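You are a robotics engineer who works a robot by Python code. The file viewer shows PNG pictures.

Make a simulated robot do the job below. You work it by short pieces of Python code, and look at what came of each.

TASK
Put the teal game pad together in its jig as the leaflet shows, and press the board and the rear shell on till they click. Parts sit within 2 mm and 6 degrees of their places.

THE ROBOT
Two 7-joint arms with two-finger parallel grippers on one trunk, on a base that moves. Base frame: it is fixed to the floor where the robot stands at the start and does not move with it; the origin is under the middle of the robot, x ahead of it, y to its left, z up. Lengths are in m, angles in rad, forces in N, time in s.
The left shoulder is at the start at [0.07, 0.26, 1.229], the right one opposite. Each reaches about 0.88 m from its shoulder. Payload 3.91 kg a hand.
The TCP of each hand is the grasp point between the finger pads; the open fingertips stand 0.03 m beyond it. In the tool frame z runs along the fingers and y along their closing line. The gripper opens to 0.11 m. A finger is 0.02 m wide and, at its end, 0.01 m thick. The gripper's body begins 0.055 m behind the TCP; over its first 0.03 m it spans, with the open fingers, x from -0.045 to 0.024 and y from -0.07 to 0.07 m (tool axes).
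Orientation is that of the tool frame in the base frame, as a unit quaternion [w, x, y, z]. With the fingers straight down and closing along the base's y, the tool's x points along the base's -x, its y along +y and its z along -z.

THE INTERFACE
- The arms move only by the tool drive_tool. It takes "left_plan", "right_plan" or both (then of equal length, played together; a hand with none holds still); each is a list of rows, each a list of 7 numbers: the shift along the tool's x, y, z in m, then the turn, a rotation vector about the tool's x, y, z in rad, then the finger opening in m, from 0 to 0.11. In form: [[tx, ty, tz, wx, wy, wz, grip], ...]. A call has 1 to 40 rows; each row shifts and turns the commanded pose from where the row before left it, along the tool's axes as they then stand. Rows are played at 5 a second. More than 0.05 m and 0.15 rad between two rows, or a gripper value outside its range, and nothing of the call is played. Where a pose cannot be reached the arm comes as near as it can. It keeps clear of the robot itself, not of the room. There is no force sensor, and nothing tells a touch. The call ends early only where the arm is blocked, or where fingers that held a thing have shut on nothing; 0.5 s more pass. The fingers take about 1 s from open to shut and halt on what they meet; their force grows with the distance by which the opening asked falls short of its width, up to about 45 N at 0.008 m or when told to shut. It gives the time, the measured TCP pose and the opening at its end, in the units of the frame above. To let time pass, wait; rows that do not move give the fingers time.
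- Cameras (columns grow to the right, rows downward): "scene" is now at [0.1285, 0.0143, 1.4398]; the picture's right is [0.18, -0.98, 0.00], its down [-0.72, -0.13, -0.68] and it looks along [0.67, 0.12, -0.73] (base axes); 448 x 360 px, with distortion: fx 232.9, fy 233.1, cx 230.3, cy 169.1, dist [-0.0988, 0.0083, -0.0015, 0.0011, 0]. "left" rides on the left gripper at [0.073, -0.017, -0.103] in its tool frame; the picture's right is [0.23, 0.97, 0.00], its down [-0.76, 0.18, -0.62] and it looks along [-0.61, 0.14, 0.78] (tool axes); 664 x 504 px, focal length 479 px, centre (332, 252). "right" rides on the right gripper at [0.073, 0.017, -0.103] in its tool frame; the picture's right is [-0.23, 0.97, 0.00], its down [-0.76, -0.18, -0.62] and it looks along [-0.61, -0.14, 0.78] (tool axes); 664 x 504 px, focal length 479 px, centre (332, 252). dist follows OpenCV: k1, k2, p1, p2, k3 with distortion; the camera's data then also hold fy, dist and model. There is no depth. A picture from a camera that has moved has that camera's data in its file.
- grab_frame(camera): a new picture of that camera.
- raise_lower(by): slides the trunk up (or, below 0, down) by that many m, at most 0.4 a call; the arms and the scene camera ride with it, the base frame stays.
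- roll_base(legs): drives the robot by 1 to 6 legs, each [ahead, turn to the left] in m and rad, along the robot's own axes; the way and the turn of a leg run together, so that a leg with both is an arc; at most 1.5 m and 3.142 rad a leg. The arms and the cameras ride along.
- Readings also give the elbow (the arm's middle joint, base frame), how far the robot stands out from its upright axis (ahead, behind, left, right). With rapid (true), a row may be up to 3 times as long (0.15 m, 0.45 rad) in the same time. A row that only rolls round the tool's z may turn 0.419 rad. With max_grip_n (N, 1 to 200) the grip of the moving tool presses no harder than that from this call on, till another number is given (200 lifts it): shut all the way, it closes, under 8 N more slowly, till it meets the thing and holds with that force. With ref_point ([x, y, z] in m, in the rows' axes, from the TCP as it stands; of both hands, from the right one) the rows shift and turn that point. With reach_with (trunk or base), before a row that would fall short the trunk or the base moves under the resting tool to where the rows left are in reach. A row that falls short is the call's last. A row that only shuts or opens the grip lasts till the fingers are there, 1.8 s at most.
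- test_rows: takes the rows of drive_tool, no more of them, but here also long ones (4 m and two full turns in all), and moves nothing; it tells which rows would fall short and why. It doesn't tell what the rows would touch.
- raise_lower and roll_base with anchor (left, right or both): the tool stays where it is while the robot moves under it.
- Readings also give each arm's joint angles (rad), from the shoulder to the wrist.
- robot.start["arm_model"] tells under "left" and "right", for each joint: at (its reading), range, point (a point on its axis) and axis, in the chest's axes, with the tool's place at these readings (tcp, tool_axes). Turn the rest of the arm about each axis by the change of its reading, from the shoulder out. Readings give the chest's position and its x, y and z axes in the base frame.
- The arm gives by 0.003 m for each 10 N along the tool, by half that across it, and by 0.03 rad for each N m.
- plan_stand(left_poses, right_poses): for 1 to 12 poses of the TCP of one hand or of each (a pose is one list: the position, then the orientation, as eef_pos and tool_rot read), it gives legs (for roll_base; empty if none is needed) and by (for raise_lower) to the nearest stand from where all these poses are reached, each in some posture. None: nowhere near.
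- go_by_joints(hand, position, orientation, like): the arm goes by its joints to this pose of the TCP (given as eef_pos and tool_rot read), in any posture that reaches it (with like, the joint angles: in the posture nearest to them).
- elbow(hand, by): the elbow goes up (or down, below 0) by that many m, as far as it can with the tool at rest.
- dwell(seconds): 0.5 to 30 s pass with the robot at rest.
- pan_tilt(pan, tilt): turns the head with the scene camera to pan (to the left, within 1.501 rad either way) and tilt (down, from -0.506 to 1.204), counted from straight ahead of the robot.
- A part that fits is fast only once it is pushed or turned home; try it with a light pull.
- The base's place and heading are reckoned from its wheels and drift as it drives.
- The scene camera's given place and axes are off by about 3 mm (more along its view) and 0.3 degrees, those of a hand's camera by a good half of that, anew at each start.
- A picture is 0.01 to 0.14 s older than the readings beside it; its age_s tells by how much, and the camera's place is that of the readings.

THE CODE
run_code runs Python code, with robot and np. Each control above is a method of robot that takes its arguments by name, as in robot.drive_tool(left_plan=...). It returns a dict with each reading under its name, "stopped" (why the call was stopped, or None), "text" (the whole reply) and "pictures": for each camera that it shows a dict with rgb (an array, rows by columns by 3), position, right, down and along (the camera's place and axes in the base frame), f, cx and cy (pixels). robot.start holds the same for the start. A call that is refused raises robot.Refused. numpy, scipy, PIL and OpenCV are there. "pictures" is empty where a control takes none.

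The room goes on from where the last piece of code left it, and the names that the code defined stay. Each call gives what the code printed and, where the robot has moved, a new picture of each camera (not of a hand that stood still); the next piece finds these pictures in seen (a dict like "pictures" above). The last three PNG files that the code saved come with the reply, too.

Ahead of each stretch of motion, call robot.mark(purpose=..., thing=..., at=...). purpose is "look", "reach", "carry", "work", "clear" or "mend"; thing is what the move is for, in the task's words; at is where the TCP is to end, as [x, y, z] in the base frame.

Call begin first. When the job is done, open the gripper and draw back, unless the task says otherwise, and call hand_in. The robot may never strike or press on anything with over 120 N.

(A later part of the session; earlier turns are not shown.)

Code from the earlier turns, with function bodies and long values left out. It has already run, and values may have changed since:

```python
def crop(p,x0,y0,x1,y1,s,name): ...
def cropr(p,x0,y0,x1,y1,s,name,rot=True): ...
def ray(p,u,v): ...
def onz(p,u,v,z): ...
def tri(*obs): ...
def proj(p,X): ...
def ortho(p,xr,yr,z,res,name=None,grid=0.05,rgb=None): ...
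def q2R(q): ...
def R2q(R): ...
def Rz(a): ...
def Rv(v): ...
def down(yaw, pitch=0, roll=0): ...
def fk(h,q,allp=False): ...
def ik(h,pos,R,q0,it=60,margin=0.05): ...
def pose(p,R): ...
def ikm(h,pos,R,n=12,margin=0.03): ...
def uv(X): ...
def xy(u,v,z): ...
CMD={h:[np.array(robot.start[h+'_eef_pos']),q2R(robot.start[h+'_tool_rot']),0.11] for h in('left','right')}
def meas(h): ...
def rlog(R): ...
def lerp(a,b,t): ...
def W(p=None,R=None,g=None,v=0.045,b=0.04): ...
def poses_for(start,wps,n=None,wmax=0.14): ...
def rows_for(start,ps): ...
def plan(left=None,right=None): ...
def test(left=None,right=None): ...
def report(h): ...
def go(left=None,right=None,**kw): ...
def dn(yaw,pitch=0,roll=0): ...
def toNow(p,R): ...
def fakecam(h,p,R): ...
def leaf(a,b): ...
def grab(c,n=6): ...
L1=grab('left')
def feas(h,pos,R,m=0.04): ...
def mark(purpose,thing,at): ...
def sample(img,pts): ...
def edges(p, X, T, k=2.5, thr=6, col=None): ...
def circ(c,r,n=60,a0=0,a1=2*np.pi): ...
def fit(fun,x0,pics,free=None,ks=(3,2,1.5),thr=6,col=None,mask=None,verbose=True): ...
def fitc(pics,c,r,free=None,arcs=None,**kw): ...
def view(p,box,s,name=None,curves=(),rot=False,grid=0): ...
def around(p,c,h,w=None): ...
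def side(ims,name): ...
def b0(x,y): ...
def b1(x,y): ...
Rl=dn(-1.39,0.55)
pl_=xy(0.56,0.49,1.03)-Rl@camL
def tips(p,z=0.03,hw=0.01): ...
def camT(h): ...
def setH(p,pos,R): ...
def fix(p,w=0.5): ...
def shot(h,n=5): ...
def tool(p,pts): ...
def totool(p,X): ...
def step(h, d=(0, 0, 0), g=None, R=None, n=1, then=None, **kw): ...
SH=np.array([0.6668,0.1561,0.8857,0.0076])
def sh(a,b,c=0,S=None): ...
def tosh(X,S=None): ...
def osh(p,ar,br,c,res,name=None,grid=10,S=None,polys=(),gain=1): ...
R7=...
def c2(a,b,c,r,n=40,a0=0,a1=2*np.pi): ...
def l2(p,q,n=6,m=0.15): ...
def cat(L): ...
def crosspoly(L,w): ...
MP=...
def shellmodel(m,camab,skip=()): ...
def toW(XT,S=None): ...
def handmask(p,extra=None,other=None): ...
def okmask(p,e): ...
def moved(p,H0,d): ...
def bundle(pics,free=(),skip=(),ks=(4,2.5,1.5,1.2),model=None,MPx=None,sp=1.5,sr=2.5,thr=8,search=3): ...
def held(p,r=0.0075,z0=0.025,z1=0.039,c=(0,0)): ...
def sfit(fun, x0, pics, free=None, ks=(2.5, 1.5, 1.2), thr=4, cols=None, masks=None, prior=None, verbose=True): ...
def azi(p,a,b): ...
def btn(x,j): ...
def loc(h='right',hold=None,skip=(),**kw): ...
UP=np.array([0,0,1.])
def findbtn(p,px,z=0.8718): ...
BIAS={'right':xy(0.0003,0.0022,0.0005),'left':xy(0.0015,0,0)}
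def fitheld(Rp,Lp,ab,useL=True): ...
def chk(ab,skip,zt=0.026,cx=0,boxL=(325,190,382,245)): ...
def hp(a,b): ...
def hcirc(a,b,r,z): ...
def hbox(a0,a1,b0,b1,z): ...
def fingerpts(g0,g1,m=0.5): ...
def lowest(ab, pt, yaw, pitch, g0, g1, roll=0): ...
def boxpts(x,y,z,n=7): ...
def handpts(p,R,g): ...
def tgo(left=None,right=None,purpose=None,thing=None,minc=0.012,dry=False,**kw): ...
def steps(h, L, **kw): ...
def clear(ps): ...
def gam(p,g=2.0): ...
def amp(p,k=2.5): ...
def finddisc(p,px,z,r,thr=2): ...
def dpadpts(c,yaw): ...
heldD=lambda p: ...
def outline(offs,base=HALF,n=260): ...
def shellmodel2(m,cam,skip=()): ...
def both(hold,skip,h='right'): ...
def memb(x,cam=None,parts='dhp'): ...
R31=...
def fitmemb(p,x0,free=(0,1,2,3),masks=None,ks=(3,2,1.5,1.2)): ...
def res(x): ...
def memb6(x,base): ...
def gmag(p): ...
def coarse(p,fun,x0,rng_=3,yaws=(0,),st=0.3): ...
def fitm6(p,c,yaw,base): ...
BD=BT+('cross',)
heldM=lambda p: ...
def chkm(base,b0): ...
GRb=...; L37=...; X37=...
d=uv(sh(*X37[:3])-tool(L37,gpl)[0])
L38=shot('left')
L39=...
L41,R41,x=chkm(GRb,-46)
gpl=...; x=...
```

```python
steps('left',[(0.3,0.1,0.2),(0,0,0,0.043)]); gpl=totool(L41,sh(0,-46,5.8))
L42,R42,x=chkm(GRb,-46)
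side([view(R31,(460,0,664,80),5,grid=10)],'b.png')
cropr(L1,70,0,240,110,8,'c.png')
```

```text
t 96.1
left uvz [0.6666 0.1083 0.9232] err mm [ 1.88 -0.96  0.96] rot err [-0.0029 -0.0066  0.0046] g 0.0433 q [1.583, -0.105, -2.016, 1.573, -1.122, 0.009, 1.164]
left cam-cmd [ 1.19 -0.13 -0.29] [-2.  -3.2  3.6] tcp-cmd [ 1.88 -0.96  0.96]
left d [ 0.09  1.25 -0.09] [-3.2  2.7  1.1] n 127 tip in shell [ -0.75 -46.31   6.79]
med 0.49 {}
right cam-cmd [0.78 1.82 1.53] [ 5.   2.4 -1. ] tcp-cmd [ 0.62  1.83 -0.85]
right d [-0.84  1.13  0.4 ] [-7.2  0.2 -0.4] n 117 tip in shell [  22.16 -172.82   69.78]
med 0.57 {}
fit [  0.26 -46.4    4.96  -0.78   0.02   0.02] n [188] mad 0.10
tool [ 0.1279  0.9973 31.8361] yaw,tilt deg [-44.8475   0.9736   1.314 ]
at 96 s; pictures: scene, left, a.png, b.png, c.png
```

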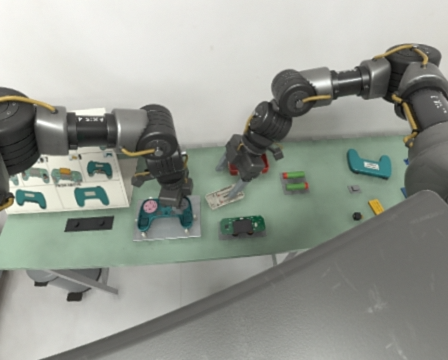

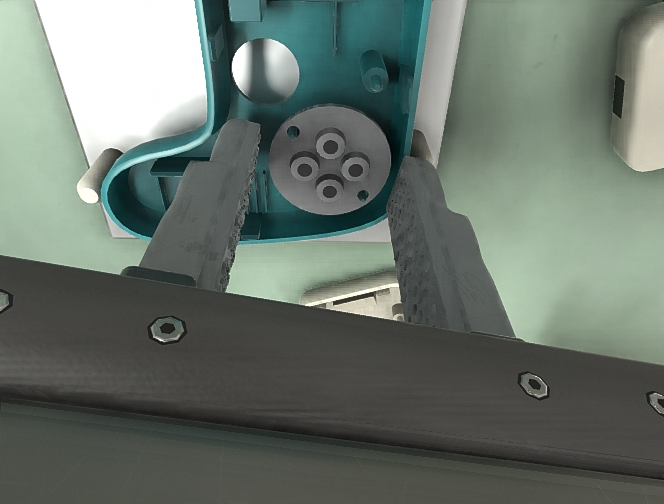

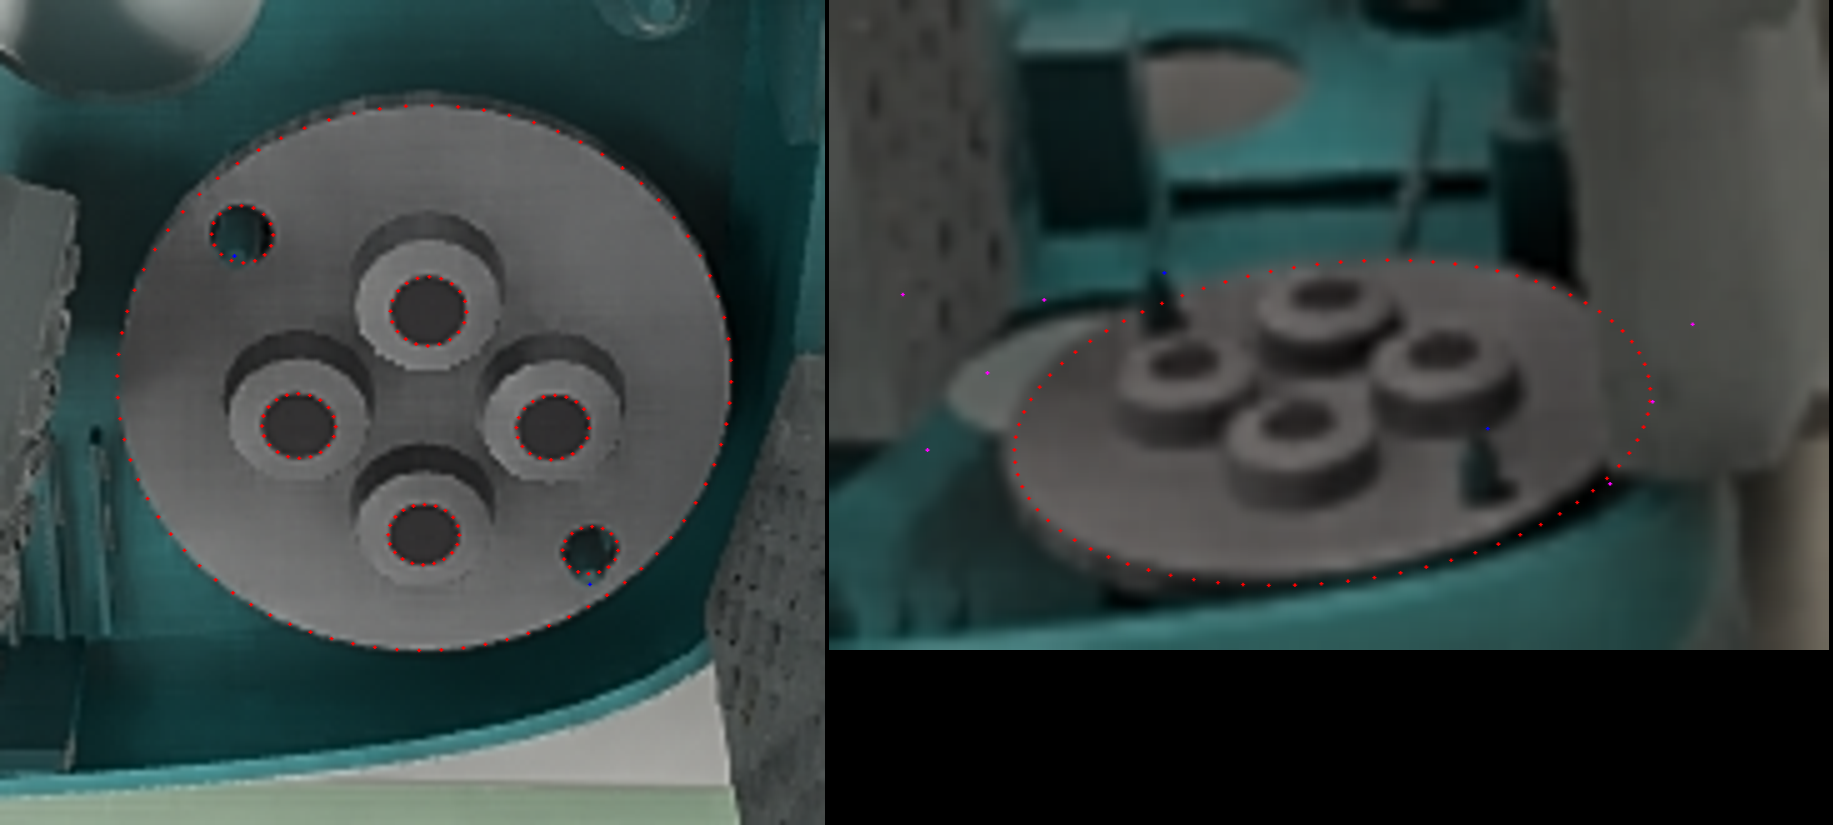

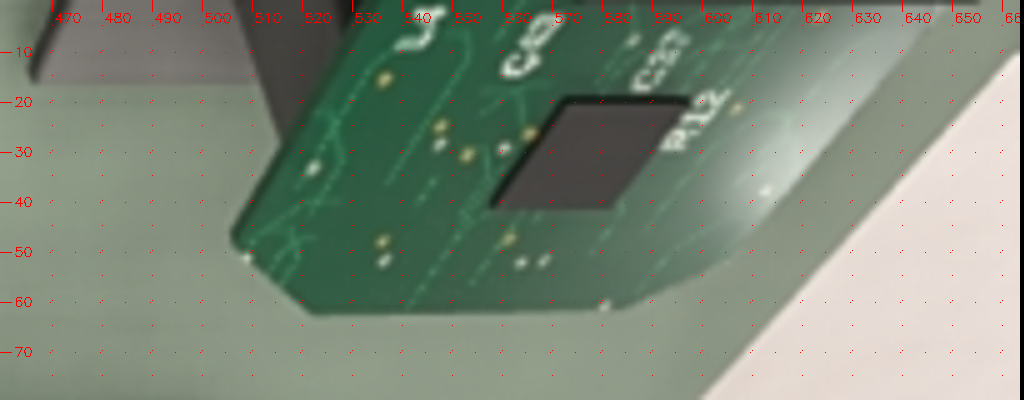

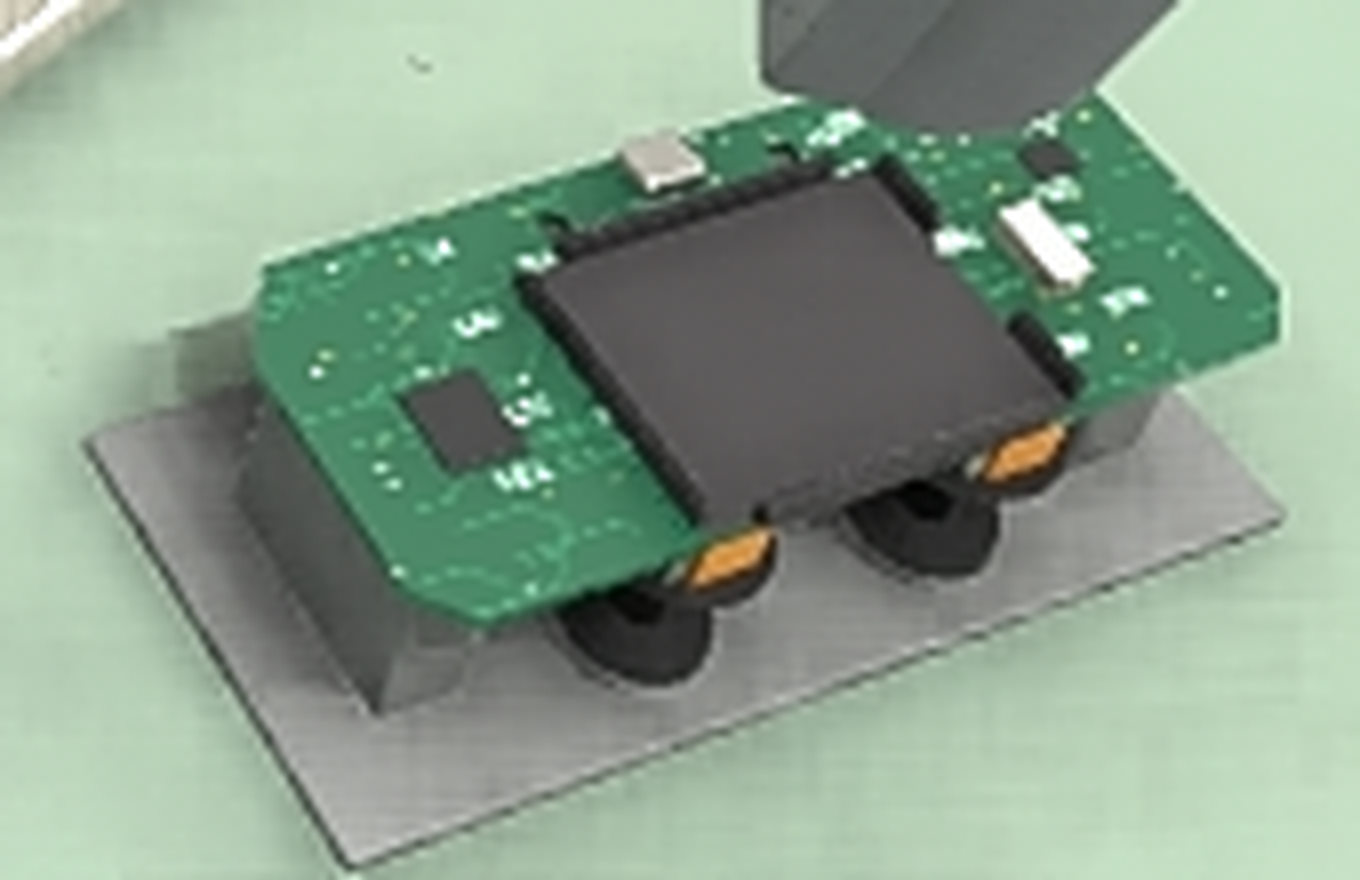

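```python
Lr=[W(CMD['left'][0]+0.045*UP,b=0.02,v=0.035),W(pl_,Rl,0.09)]
Rb=dn(np.radians(90)); Rr=[W(xy(0.612,-0.083,0.975),Rb,0.085)]
if tgo(Lr,Rr,'reach','board'):
    R43=shot('right'); L43=loc('left',None,skip=BD,model=shellmodel2)
    view(L43,(200,160,395,290),7,'a.png',[toW(shellmodel2(MP,tosh(L43['position']),BD)),toW(c2(0,46,5.7,19.5)),toW(c2(0,-46,5.7,19.5))],rot=True)
    view(R43,(190,0,490,300),4,'b.png',grid=20)
```

```text
left wall 0.173 leaflet 0.045 other leaflet 0.851 table 0.045
right wall 0.128 leaflet 0.274 other leaflet 0.601 table 0.085
t 98.8 rows 10
left uvz [0.5986 0.3794 0.9809] err mm [1.03 0.53 0.55] rot err [-0.0025  0.0022  0.0034] g 0.0904 q [1.585, 0.923, -1.925, 1.859, -0.841, 0.298, 0.833]
right uvz [ 0.6125 -0.0805  0.9747] err mm [ 0.5   2.46 -0.3 ] rot err [ 0.0028 -0.0003 -0.001 ] g 0.0837 q [1.669, 0.417, -2.0, 2.412, -1.237, -0.229, 2.253]
right cam-cmd [1.04 2.45 1.51] [ 1.  -2.2  1.1] tcp-cmd [ 0.5   2.46 -0.3 ]
left cam-cmd [0.21 1.49 0.42] [-2.4  1.3  1.8] tcp-cmd [1.03 0.53 0.55]
left d [ 0.49  0.66 -0.6 ] [-2.6 -0.6  2. ] n 388 tip in shell [-63.65 209.4   69.03]
med 0.36 {}
at 99 s; pictures: scene, right, left, a.png, b.png
```

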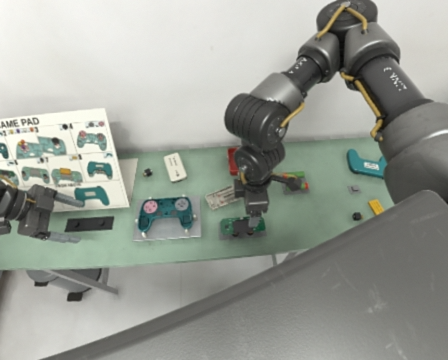

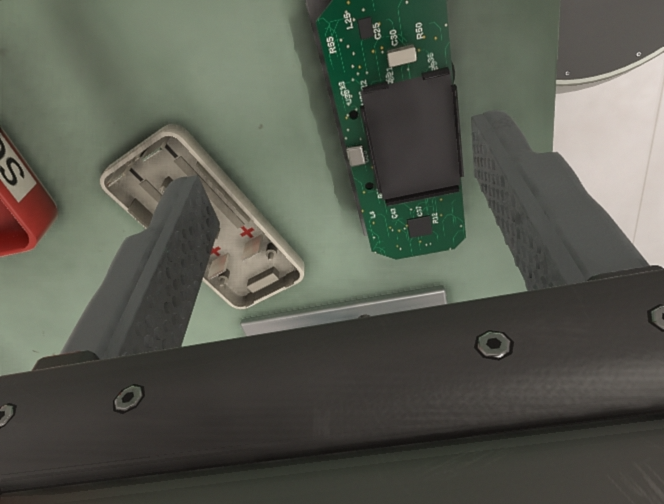

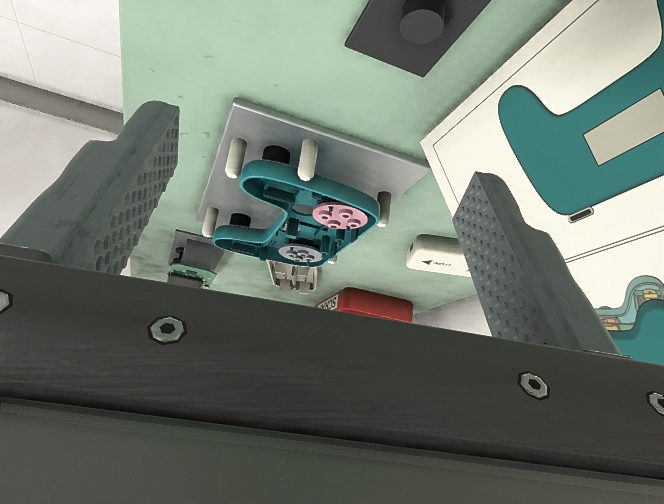

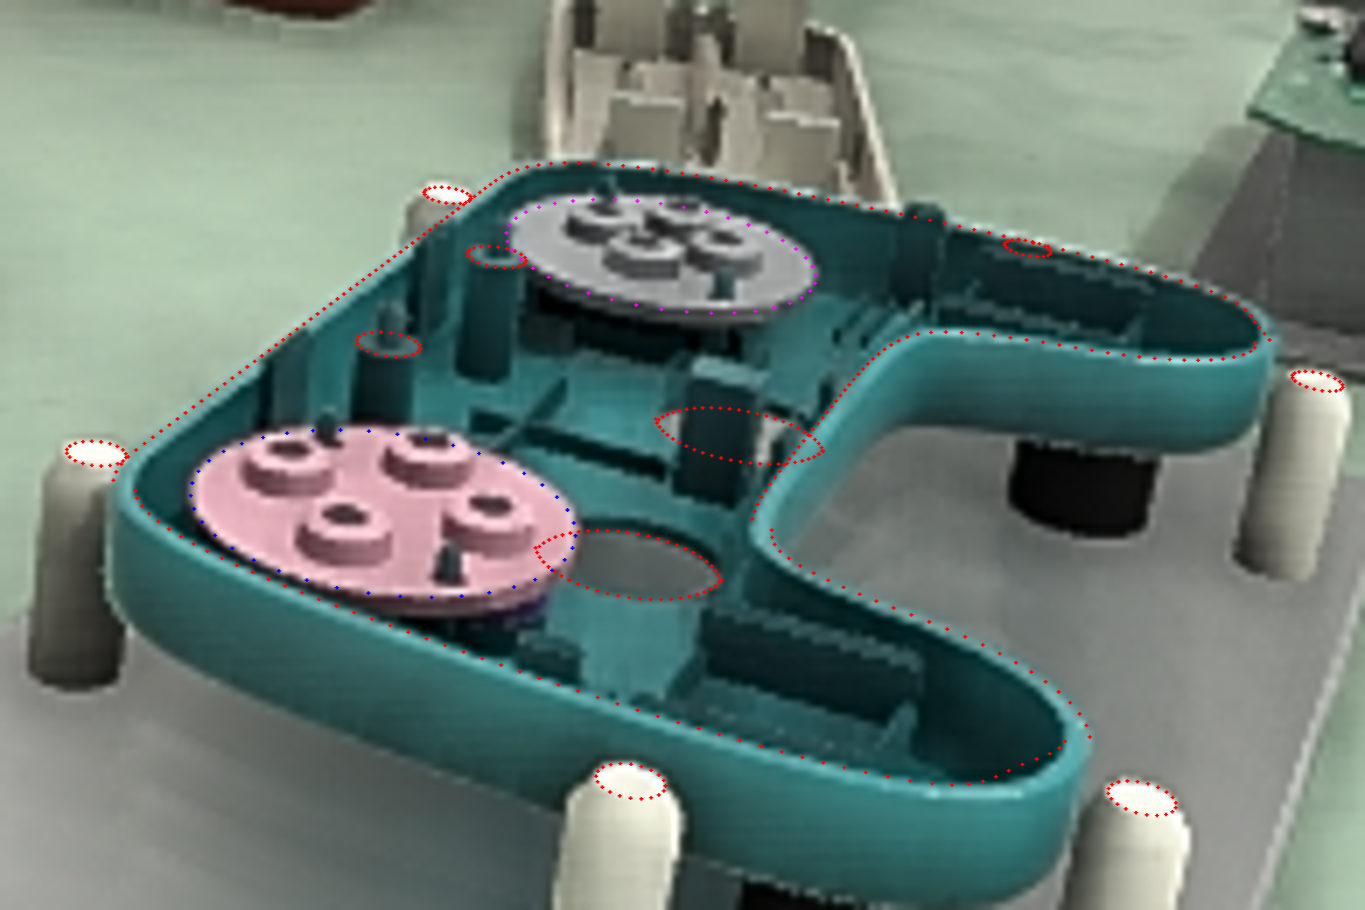

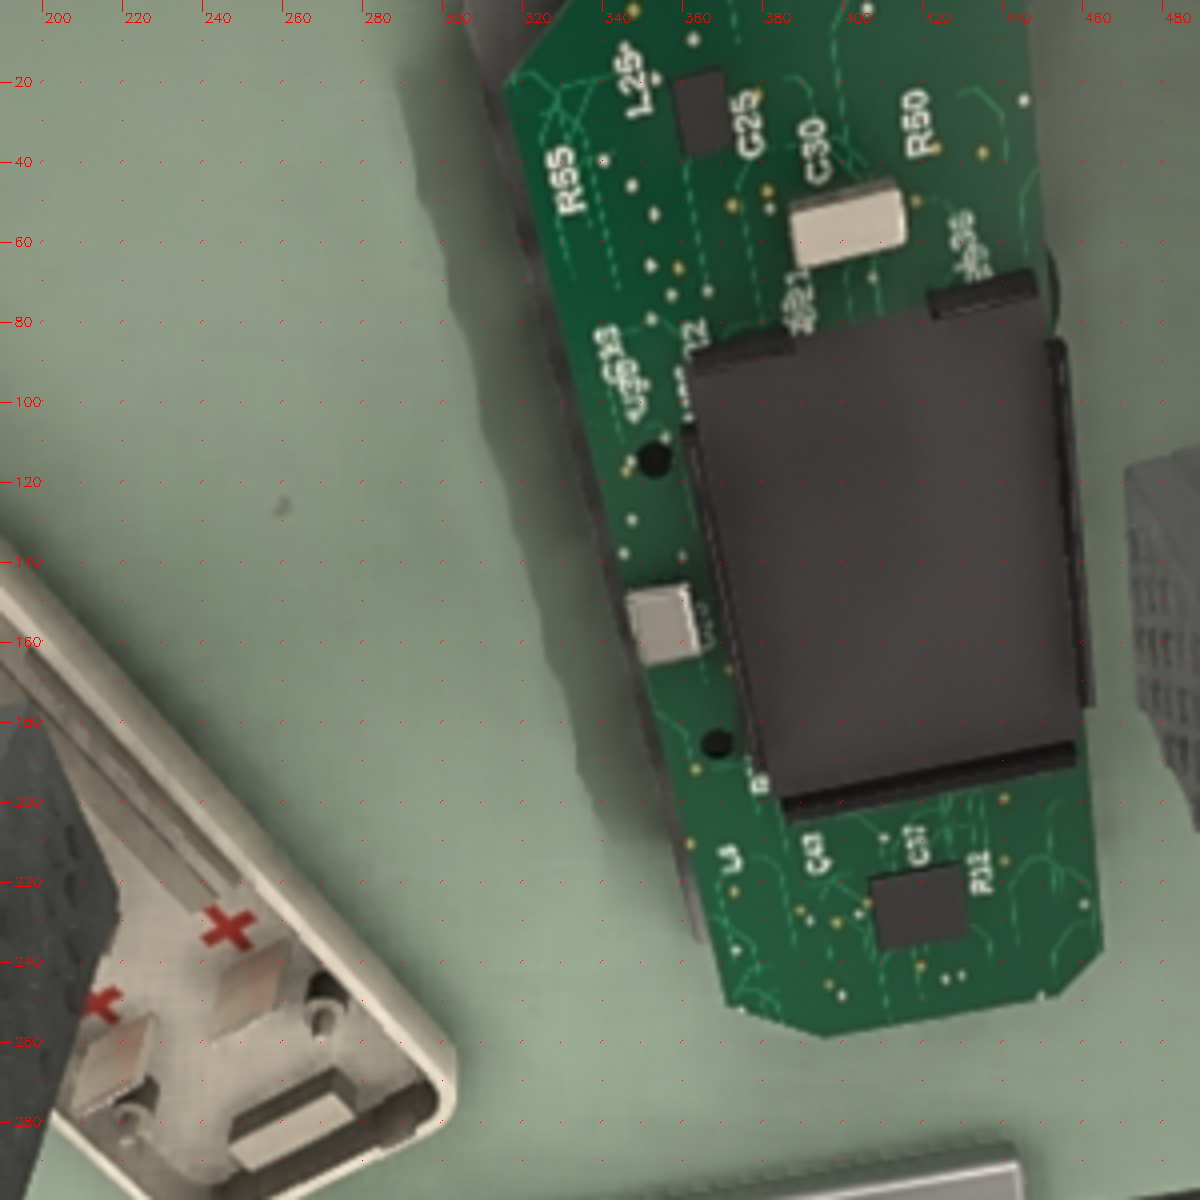

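```python
zs=[]
for a,b in [((536.5,15.3),(373,222.3)),((522.3,33),(373.5,237)),((563.8,52),(425.7,244.2)),((612.7,37.5),(460.6,225.5))]:
    X,e=tri((R31,*a),(R43,*b)); print(uv(X),e); zs.append(X[2])
zb=np.mean(zs)
h1=fitc([R43],uv(onz(R43,352.8,114.3,zb)),0.0018,free=[0,1,3],ks=(1.5,1),thr=3);h2=fitc([R43],uv(onz(R43,368.5,185.5,zb)),0.0018,free=[0,1,3],ks=(1.5,1),thr=3)
d=h2[:2]-h1[:2]; print(np.linalg.norm(d)); yb_=np.arctan2(-d[0],d[1]); m=(h1[:2]+h2[:2])/2-0.012*np.array([np.cos(yb_),np.sin(yb_)])
BO=np.array([*m,zb,yb_]); print(BO)
osh(R43,(-35,30),(-72,72),0,0.1,'a.png',S=BO,gain=1.6)
view(gam(L43,1.7),(160,235,230,295),14,'b.png',rot=True,grid=10)
view(gam(L1,2.0),(95,15,185,100),13,'c.png',rot=True,grid=10);
```

```text
[ 0.6077 -0.0218  0.8929] [0.0002, 0.0002]
[ 0.609  -0.0132  0.8929] [0.0002, 0.0002]
[ 0.5848 -0.003   0.893 ] [0.0002, 0.0002]
[ 0.5673 -0.0105  0.8928] [0.0001, 0.0001]
fit [606.09 -76.41 892.93   1.89] n 59 mad px 0.12
fit [605.93 -42.24 892.93   1.88] n 60 mad px 0.09
0.03416746734433814
[ 0.594  -0.0594  0.8929  0.0046]
at 99 s; pictures: a.png, b.png, c.png
```

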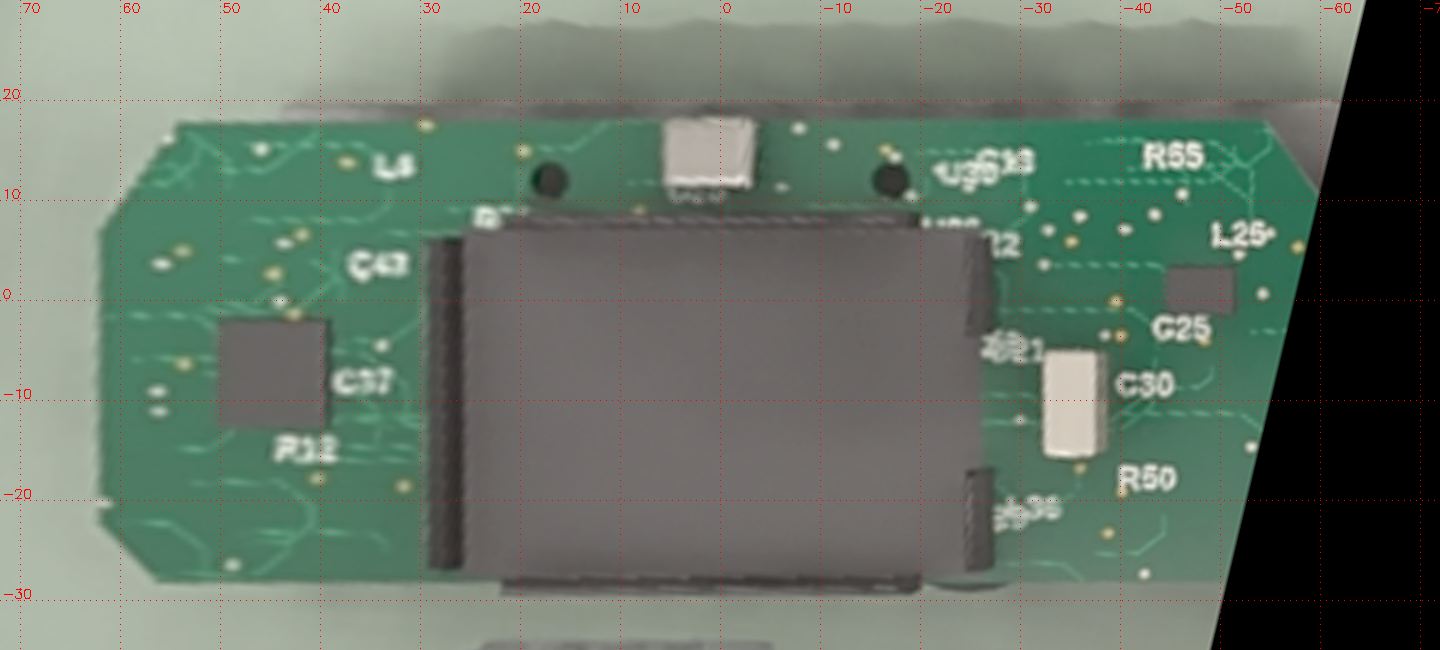

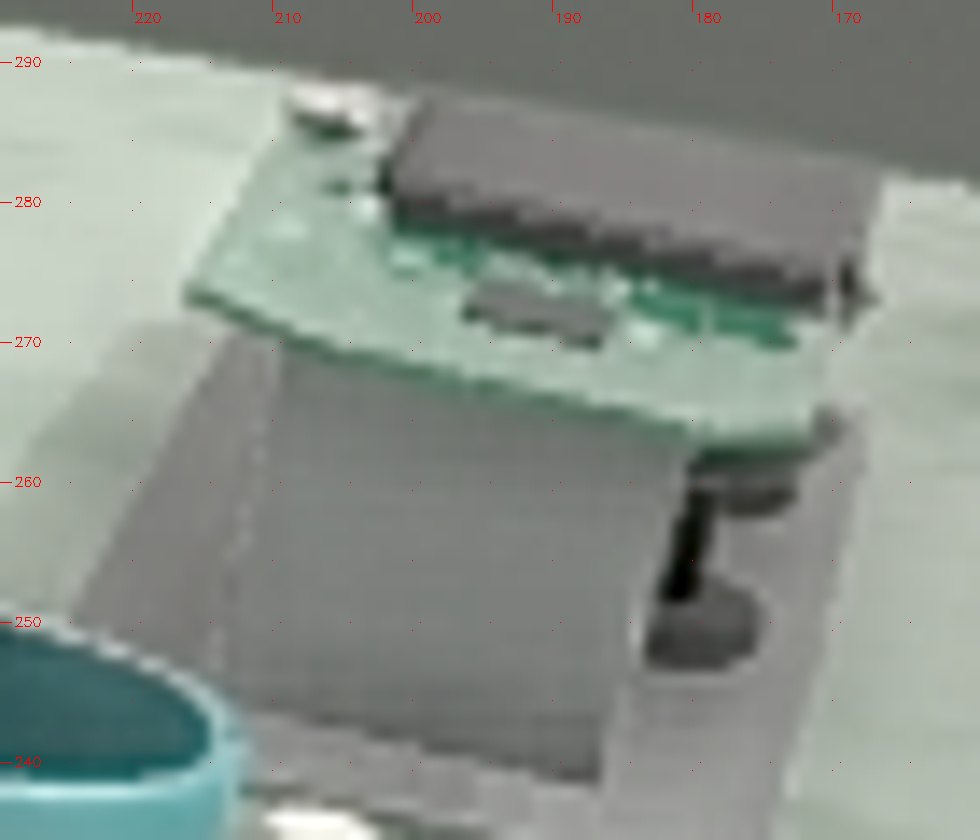

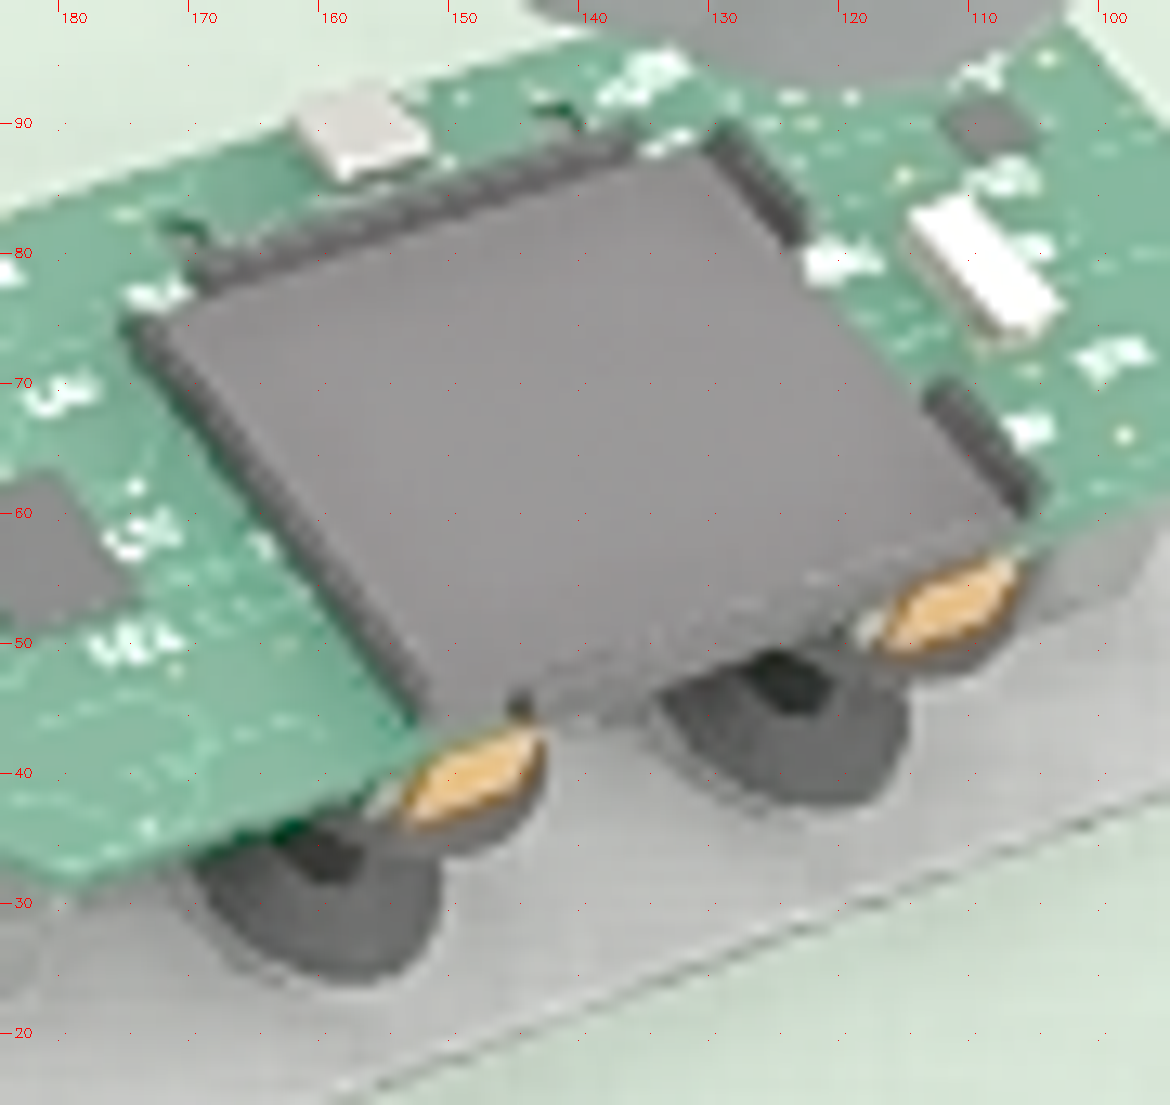

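```python
side([osh(R7,(-42,30),(-35,35),11,0.1,gain=1.8),osh(L39,(-42,30),(-35,35),11,0.1,gain=1.5)],'a.png')
Rb=dn(np.radians(90)+BO[3]); gpb=np.array([0,0,0.028])
tg=sh(-5.3,0,0,BO)-Rb@gpb-xy(0.0007,0.0022,0.0003)+0.002*UP
if tgo(None,[W(tg+0.02*UP,Rb,0.062,b=0.015,v=0.03),W(tg,v=0.015)],'reach','board'):
    R44=shot('right'); view(R44,(200,0,480,320),4,'b.png',grid=20)
```

```text
right wall 0.235 leaflet 0.282 other leaflet 0.627 table 0.033
t 100.3 rows 5
right uvz [ 0.5887 -0.0592  0.9228] err mm [0.7  2.43 0.17] rot err [ 0.0028 -0.0003  0.0016] g 0.065 q [1.518, 0.309, -2.042, 2.33, -1.237, -0.368, 2.279]
right cam-cmd [-0.25  2.47  2.4 ] [ 1.8 -0.   2.2] tcp-cmd [0.7  2.43 0.17]
at 100 s; pictures: scene, right, a.png, b.png
```

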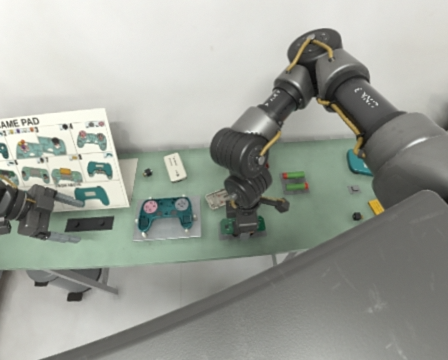

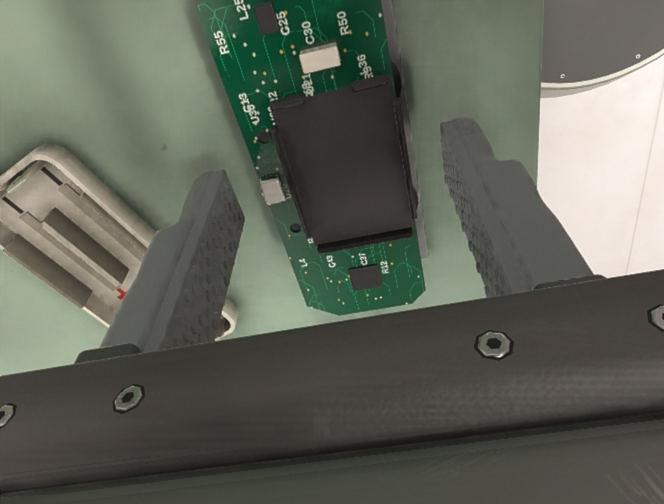

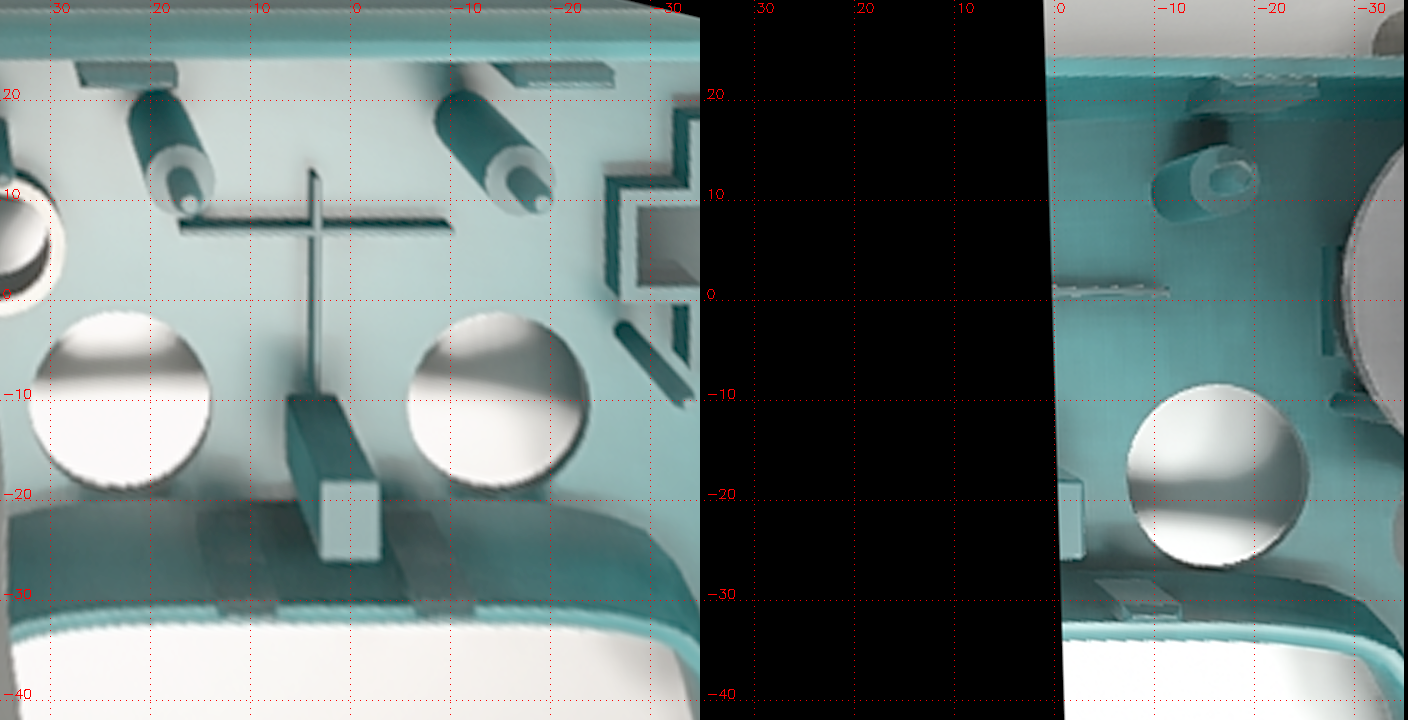

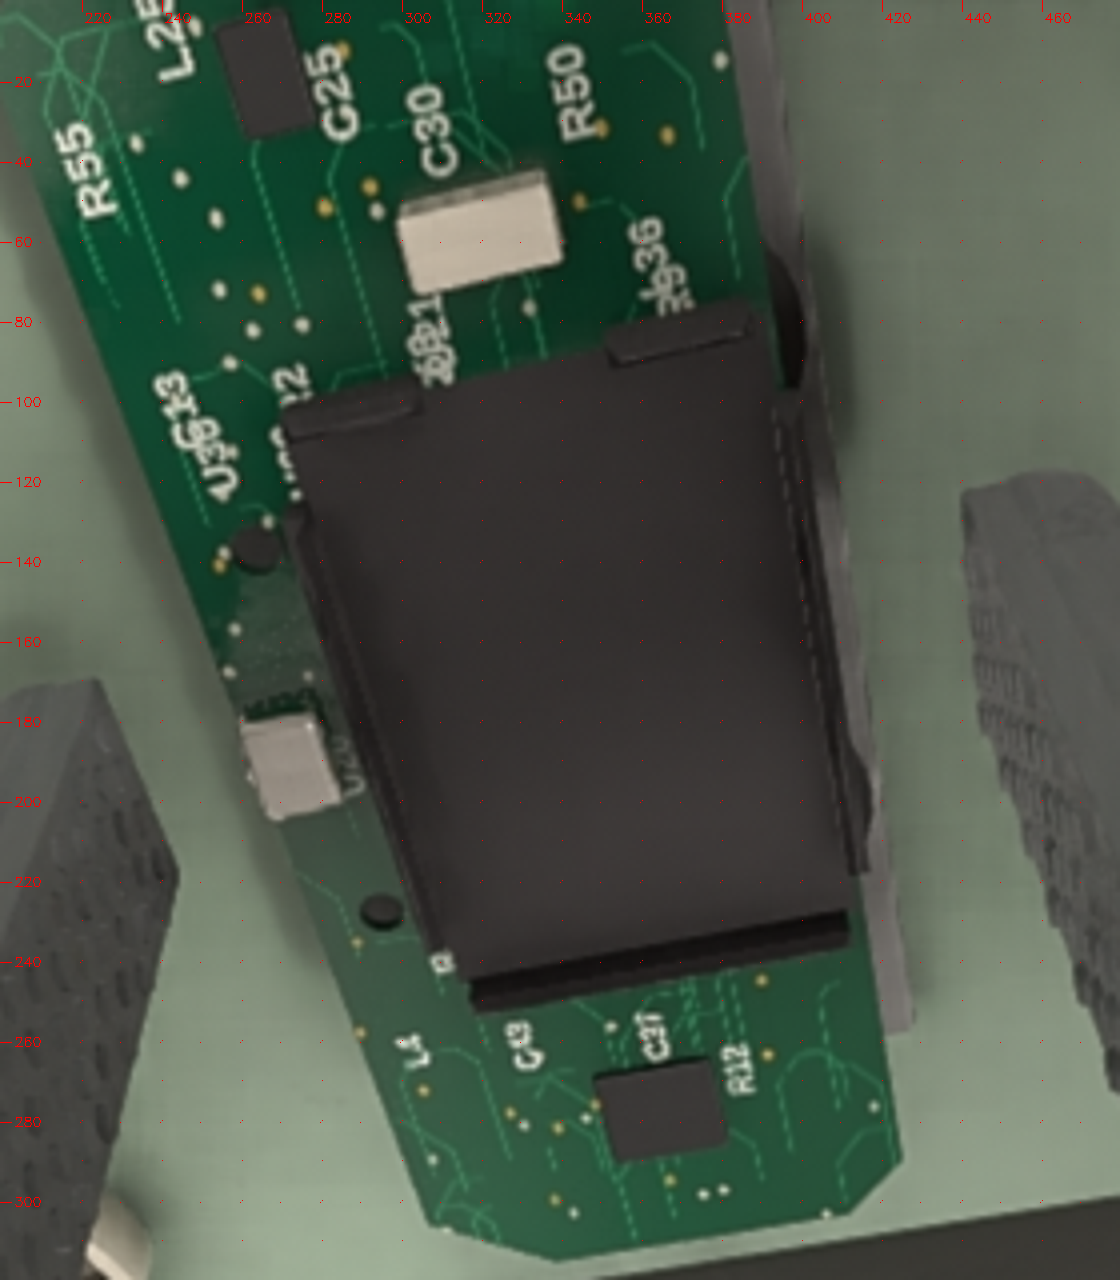

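```python
def place6(XT,x):
    Rm=Rv([x[4],x[5],0])@Rz(x[3]); return XT[0]@Rm.T+x[:3],XT[1]@Rm.T
BE=cat([c2(12,17,0,1.88,24),c2(12,-17,0,1.88,24),l2([18,8,0],[18,53,0],20,0),l2([18,-8,0],[18,-53,0],20,0),l2([-28,30,0],[-28,55,0],12,0),l2([-28,-30,0],[-28,-55,0],12,0),l2([6,62,0],[-21,62,0],15,0)])
VI=[(233.4,35.3),(244.6,44),(253.5,53.8),(254.2,71.8),(264,73),(262.6,82),(275,80.7),(256.9,90.2),(280.6,51.3),(291.9,46.3),(293.7,52.2),(344.2,50),(366.3,33.3),(379.5,14.6),(331.7,76.3),(266.5,130),(258.2,156.8),(256.6,167.5),(288.8,235.2),(305.2,272.2),(307.5,289.3),(327,277.7),(330.4,280.9),(338.8,281.3),(352.2,256.2),(389.8,244.6),(391.4,263.2),(417.9,276),(366.8,294.5),(375.3,298),(380.4,296.9),(338.1,299.4),(342.7,302.6)]
handmask(R44)
xb=sfit(lambda x,j:place6(BE,x),[*tosh(sh(0,0,0,BO)),BO[3]-SH[3],0,0],[R44],free=[0,1,2,3],ks=(3,2,1.5,1.2),masks=[1])
def toB(x,X): return (tosh(X)-x[:3])@(Rv([x[4],x[5],0])@Rz(x[3]))
zb=sh(*xb[:3])[2]; vs=[]
for q in VI:
    c=tosh(onz(R44,*q,zb)); y=sfit(lambda x,j:c2(x[0],x[1],xb[2],x[2],12),[c[0],c[1],0.6],[R44],ks=(1.2,1),verbose=False); vs.append([*toB(xb,sh(y[0],y[1],xb[2]))[:2],y[2]])
vs=np.array(vs); print(np.round(vs[:,2],2))
BM=cat([BE]+[c2(a,b,0,np.median(vs[:,2]),8) for a,b,_ in vs])
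def fitobj(p,M,x0,free=None,rng_=2.5,yaws=(0,),ks=(1.5,1.2,1),thr=6,other=None):
    m0=p.get('mask'); handmask(p,None,other); x=coarse(p,lambda x:place6(M,x),x0,rng_,yaws,0.2) if rng_ else x0
    x=sfit(lambda x,j:place6(M,x),x,[p],ks=ks,masks=[1],thr=thr,free=free)
    if m0 is not None: p['mask']=m0
    print('tool',totool(p,sh(*x[:3]))*1000,'yaw,tilt deg',np.degrees(x[3:6])); return x
fitobj(R43,BM,xb); xb=fitobj(R44,BM,xb)
gc=sh(*(xb[:3]+Rz(xb[3])@[-5.3,0,0])); print(totool(R44,gc)*1000)
view(R44,(200,0,480,320),3.5,'b.png',[toW(place6(BM,xb))]);
```

```text
fit [ -74.3  -215.      9.09   -0.      0.      0.  ] n [100] mad 0.11
[0.4  0.44 0.43 0.42 0.43 0.44 0.45 0.44 0.45 0.44 0.44 0.41 0.42 0.42 0.45 0.43 0.44 0.46 0.42 0.48 0.53 0.44 0.49 0.52 0.5  0.51 0.49 0.46 0.59
 0.51 0.5  0.54 0.47]
fit [ -74.51 -215.37    8.06   -0.     -0.     -0.  ] n [385] mad 0.19
tool [-20.5571  18.9379  81.8568] yaw,tilt deg [-0.0809 -0.0599 -0.0484]
fit [ -74.3  -215.      9.08   -0.     -0.     -0.  ] n [346] mad 0.11
tool [ 0.4065 -5.8882 29.1325] yaw,tilt deg [-0.0509 -0.0034 -0.0353]
[ 0.4077 -0.5882 29.1315]
at 100 s; pictures: b.png
```

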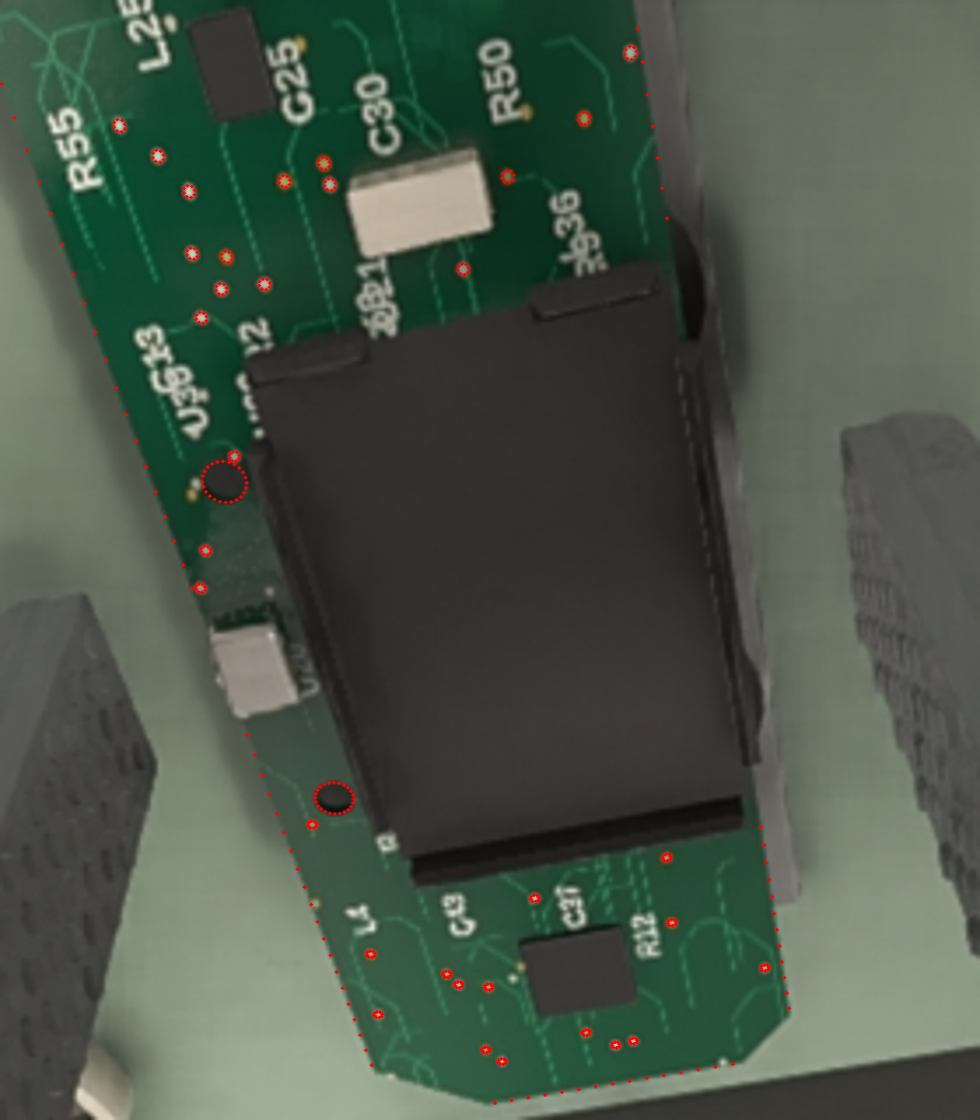

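```python
steps('right',[(0.6,-0.4,-1.1,0.056),(0,0,0,0.0)],max_grip_n=35)
R45=shot('right'); gb=totool(R44,sh(*xb[:3]))+[-0.0004,0.0006,-0.0011]
xb=fitobj(R45,BM,np.r_[tosh(tool(R45,gb)[0]),xb[3:]]); gb=totool(R45,sh(*xb[:3]))
view(R45,(200,0,480,320),3.5,'b.png',[toW(place6(BM,xb))]);
```

```text
t 101.4
right uvz [ 0.5901 -0.0602  0.9224] err mm [1.51 1.8  0.87] rot err [ 0.0028 -0.0003 -0.0028] g 0.0458 q [1.517, 0.312, -2.042, 2.325, -1.236, -0.368, 2.272]
right cam-cmd [1.33 2.49 0.81] [ 1.7 -0.7  0.4] tcp-cmd [1.51 1.8  0.87]
fit [ -73.1  -216.19    8.79   -0.01    0.     -0.  ] n [326] mad 0.10
tool [ 0.8553 -5.2963 27.8837] yaw,tilt deg [-0.392   0.0404 -0.0758]
at 101 s; pictures: scene, right, b.png
```

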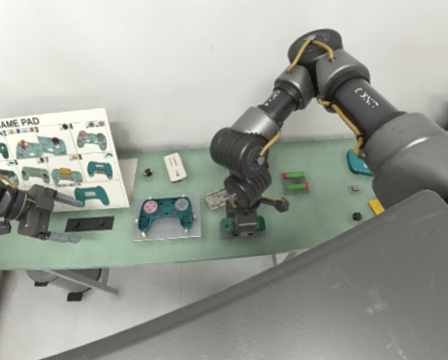

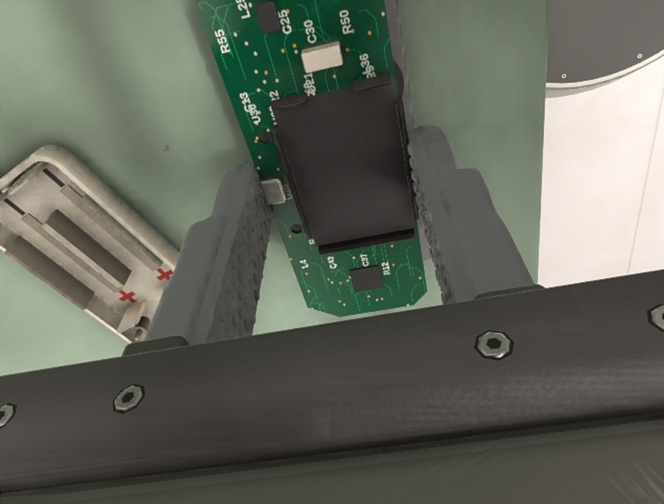

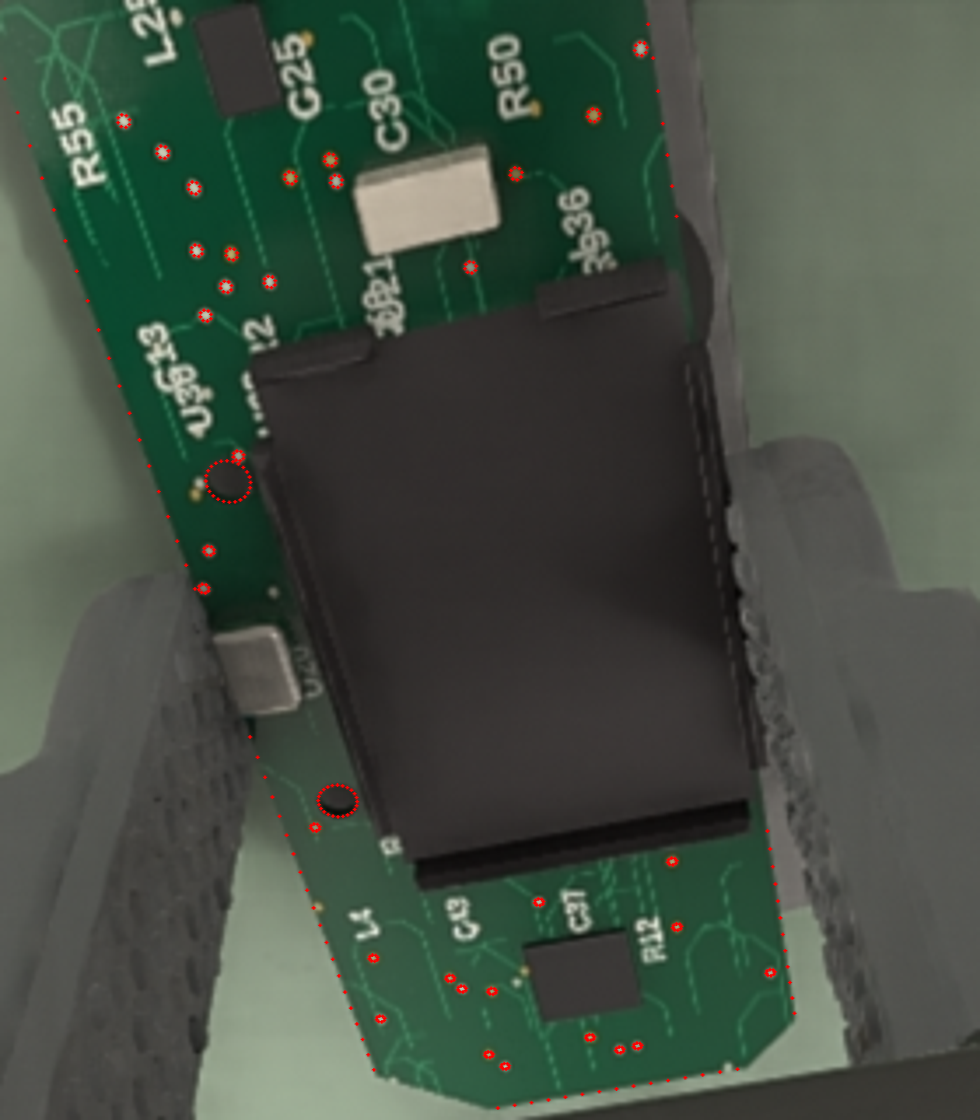

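```python
Rb2=Rz(-xb[3])@CMD['right'][1]; tg=sh(0,0,30)-Rb2@gb-BIAS['right']
def heldB(p): 
    X=np.array([[a,b,c] for a,b in[(18.5,55),(7,62.5),(-22,62.5),(-29,57),(-29,-57),(-22,-62.5),(7,-62.5),(18.5,-55)] for c in(-2,3)])/1000
    return tool(p,gb+np.c_[-X[:,1],-X[:,0],-X[:,2]])
BB=BD+('holes','posts')
def chkb():
    A,B=both(heldB,BB); x=fitobj(A,BM,np.r_[tosh(tool(A,gb)[0]),0,0,0])
    pins=np.array([sh(12,17,16.3),sh(12,-17,16.3)])
    side([view(A,(200,60,480,320),3.2,None,[toW(place6(BE,x)),pins]),view(B,(255,170,395,295),7,None,[toW(place6(BE,x)),pins,tips(A,hw=0.0098)],rot=True)],'a.png')
    return A,B,x
if tgo(None,[W(CMD['right'][0]+0.065*UP,b=0.025,v=0.025),W(tg+0.042*UP,Rb2,b=0.02,v=0.04),W(tg,v=0.015)],'carry','board'):
    R46,L46,x=chkb()
```

```text
right wall 0.180 leaflet 0.070 other leaflet 0.643 table 0.041
t 104.4 rows 13
right uvz [0.6617 0.156  0.9438] err mm [0.5  1.34 0.72] rot err [ 0.0028 -0.0003 -0.0081] g 0.0458 q [1.634, -0.119, -2.009, 1.548, -1.126, 0.07, 1.979]
right cam-cmd [1.1  0.98 1.78] [ 1.6 -2.4 -5.3] tcp-cmd [0.5  1.34 0.72]
right d [ 1.03  1.56 -0.09] [ 0.8  1.1 -0.1] n 42 tip in shell [-3.76  1.43 28.54]
med 0.29 {}
left cam-cmd [-0.16  1.28  0.27] [-2.   1.2  1.6] tcp-cmd [0.68 0.3  0.45]
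left d [ 0.72  0.95 -0.23] [-1.4  1.   0.7] n 218 tip in shell [-63.82 209.52  69.25]
med 0.36 {}
fit [ 1.53  0.54 30.66 -0.01  0.   -0.  ] n [325] mad 0.10
tool [ 0.869  -5.2892 27.8819] yaw,tilt deg [-0.3061  0.0824 -0.0058]
at 104 s; pictures: scene, right, a.png
```

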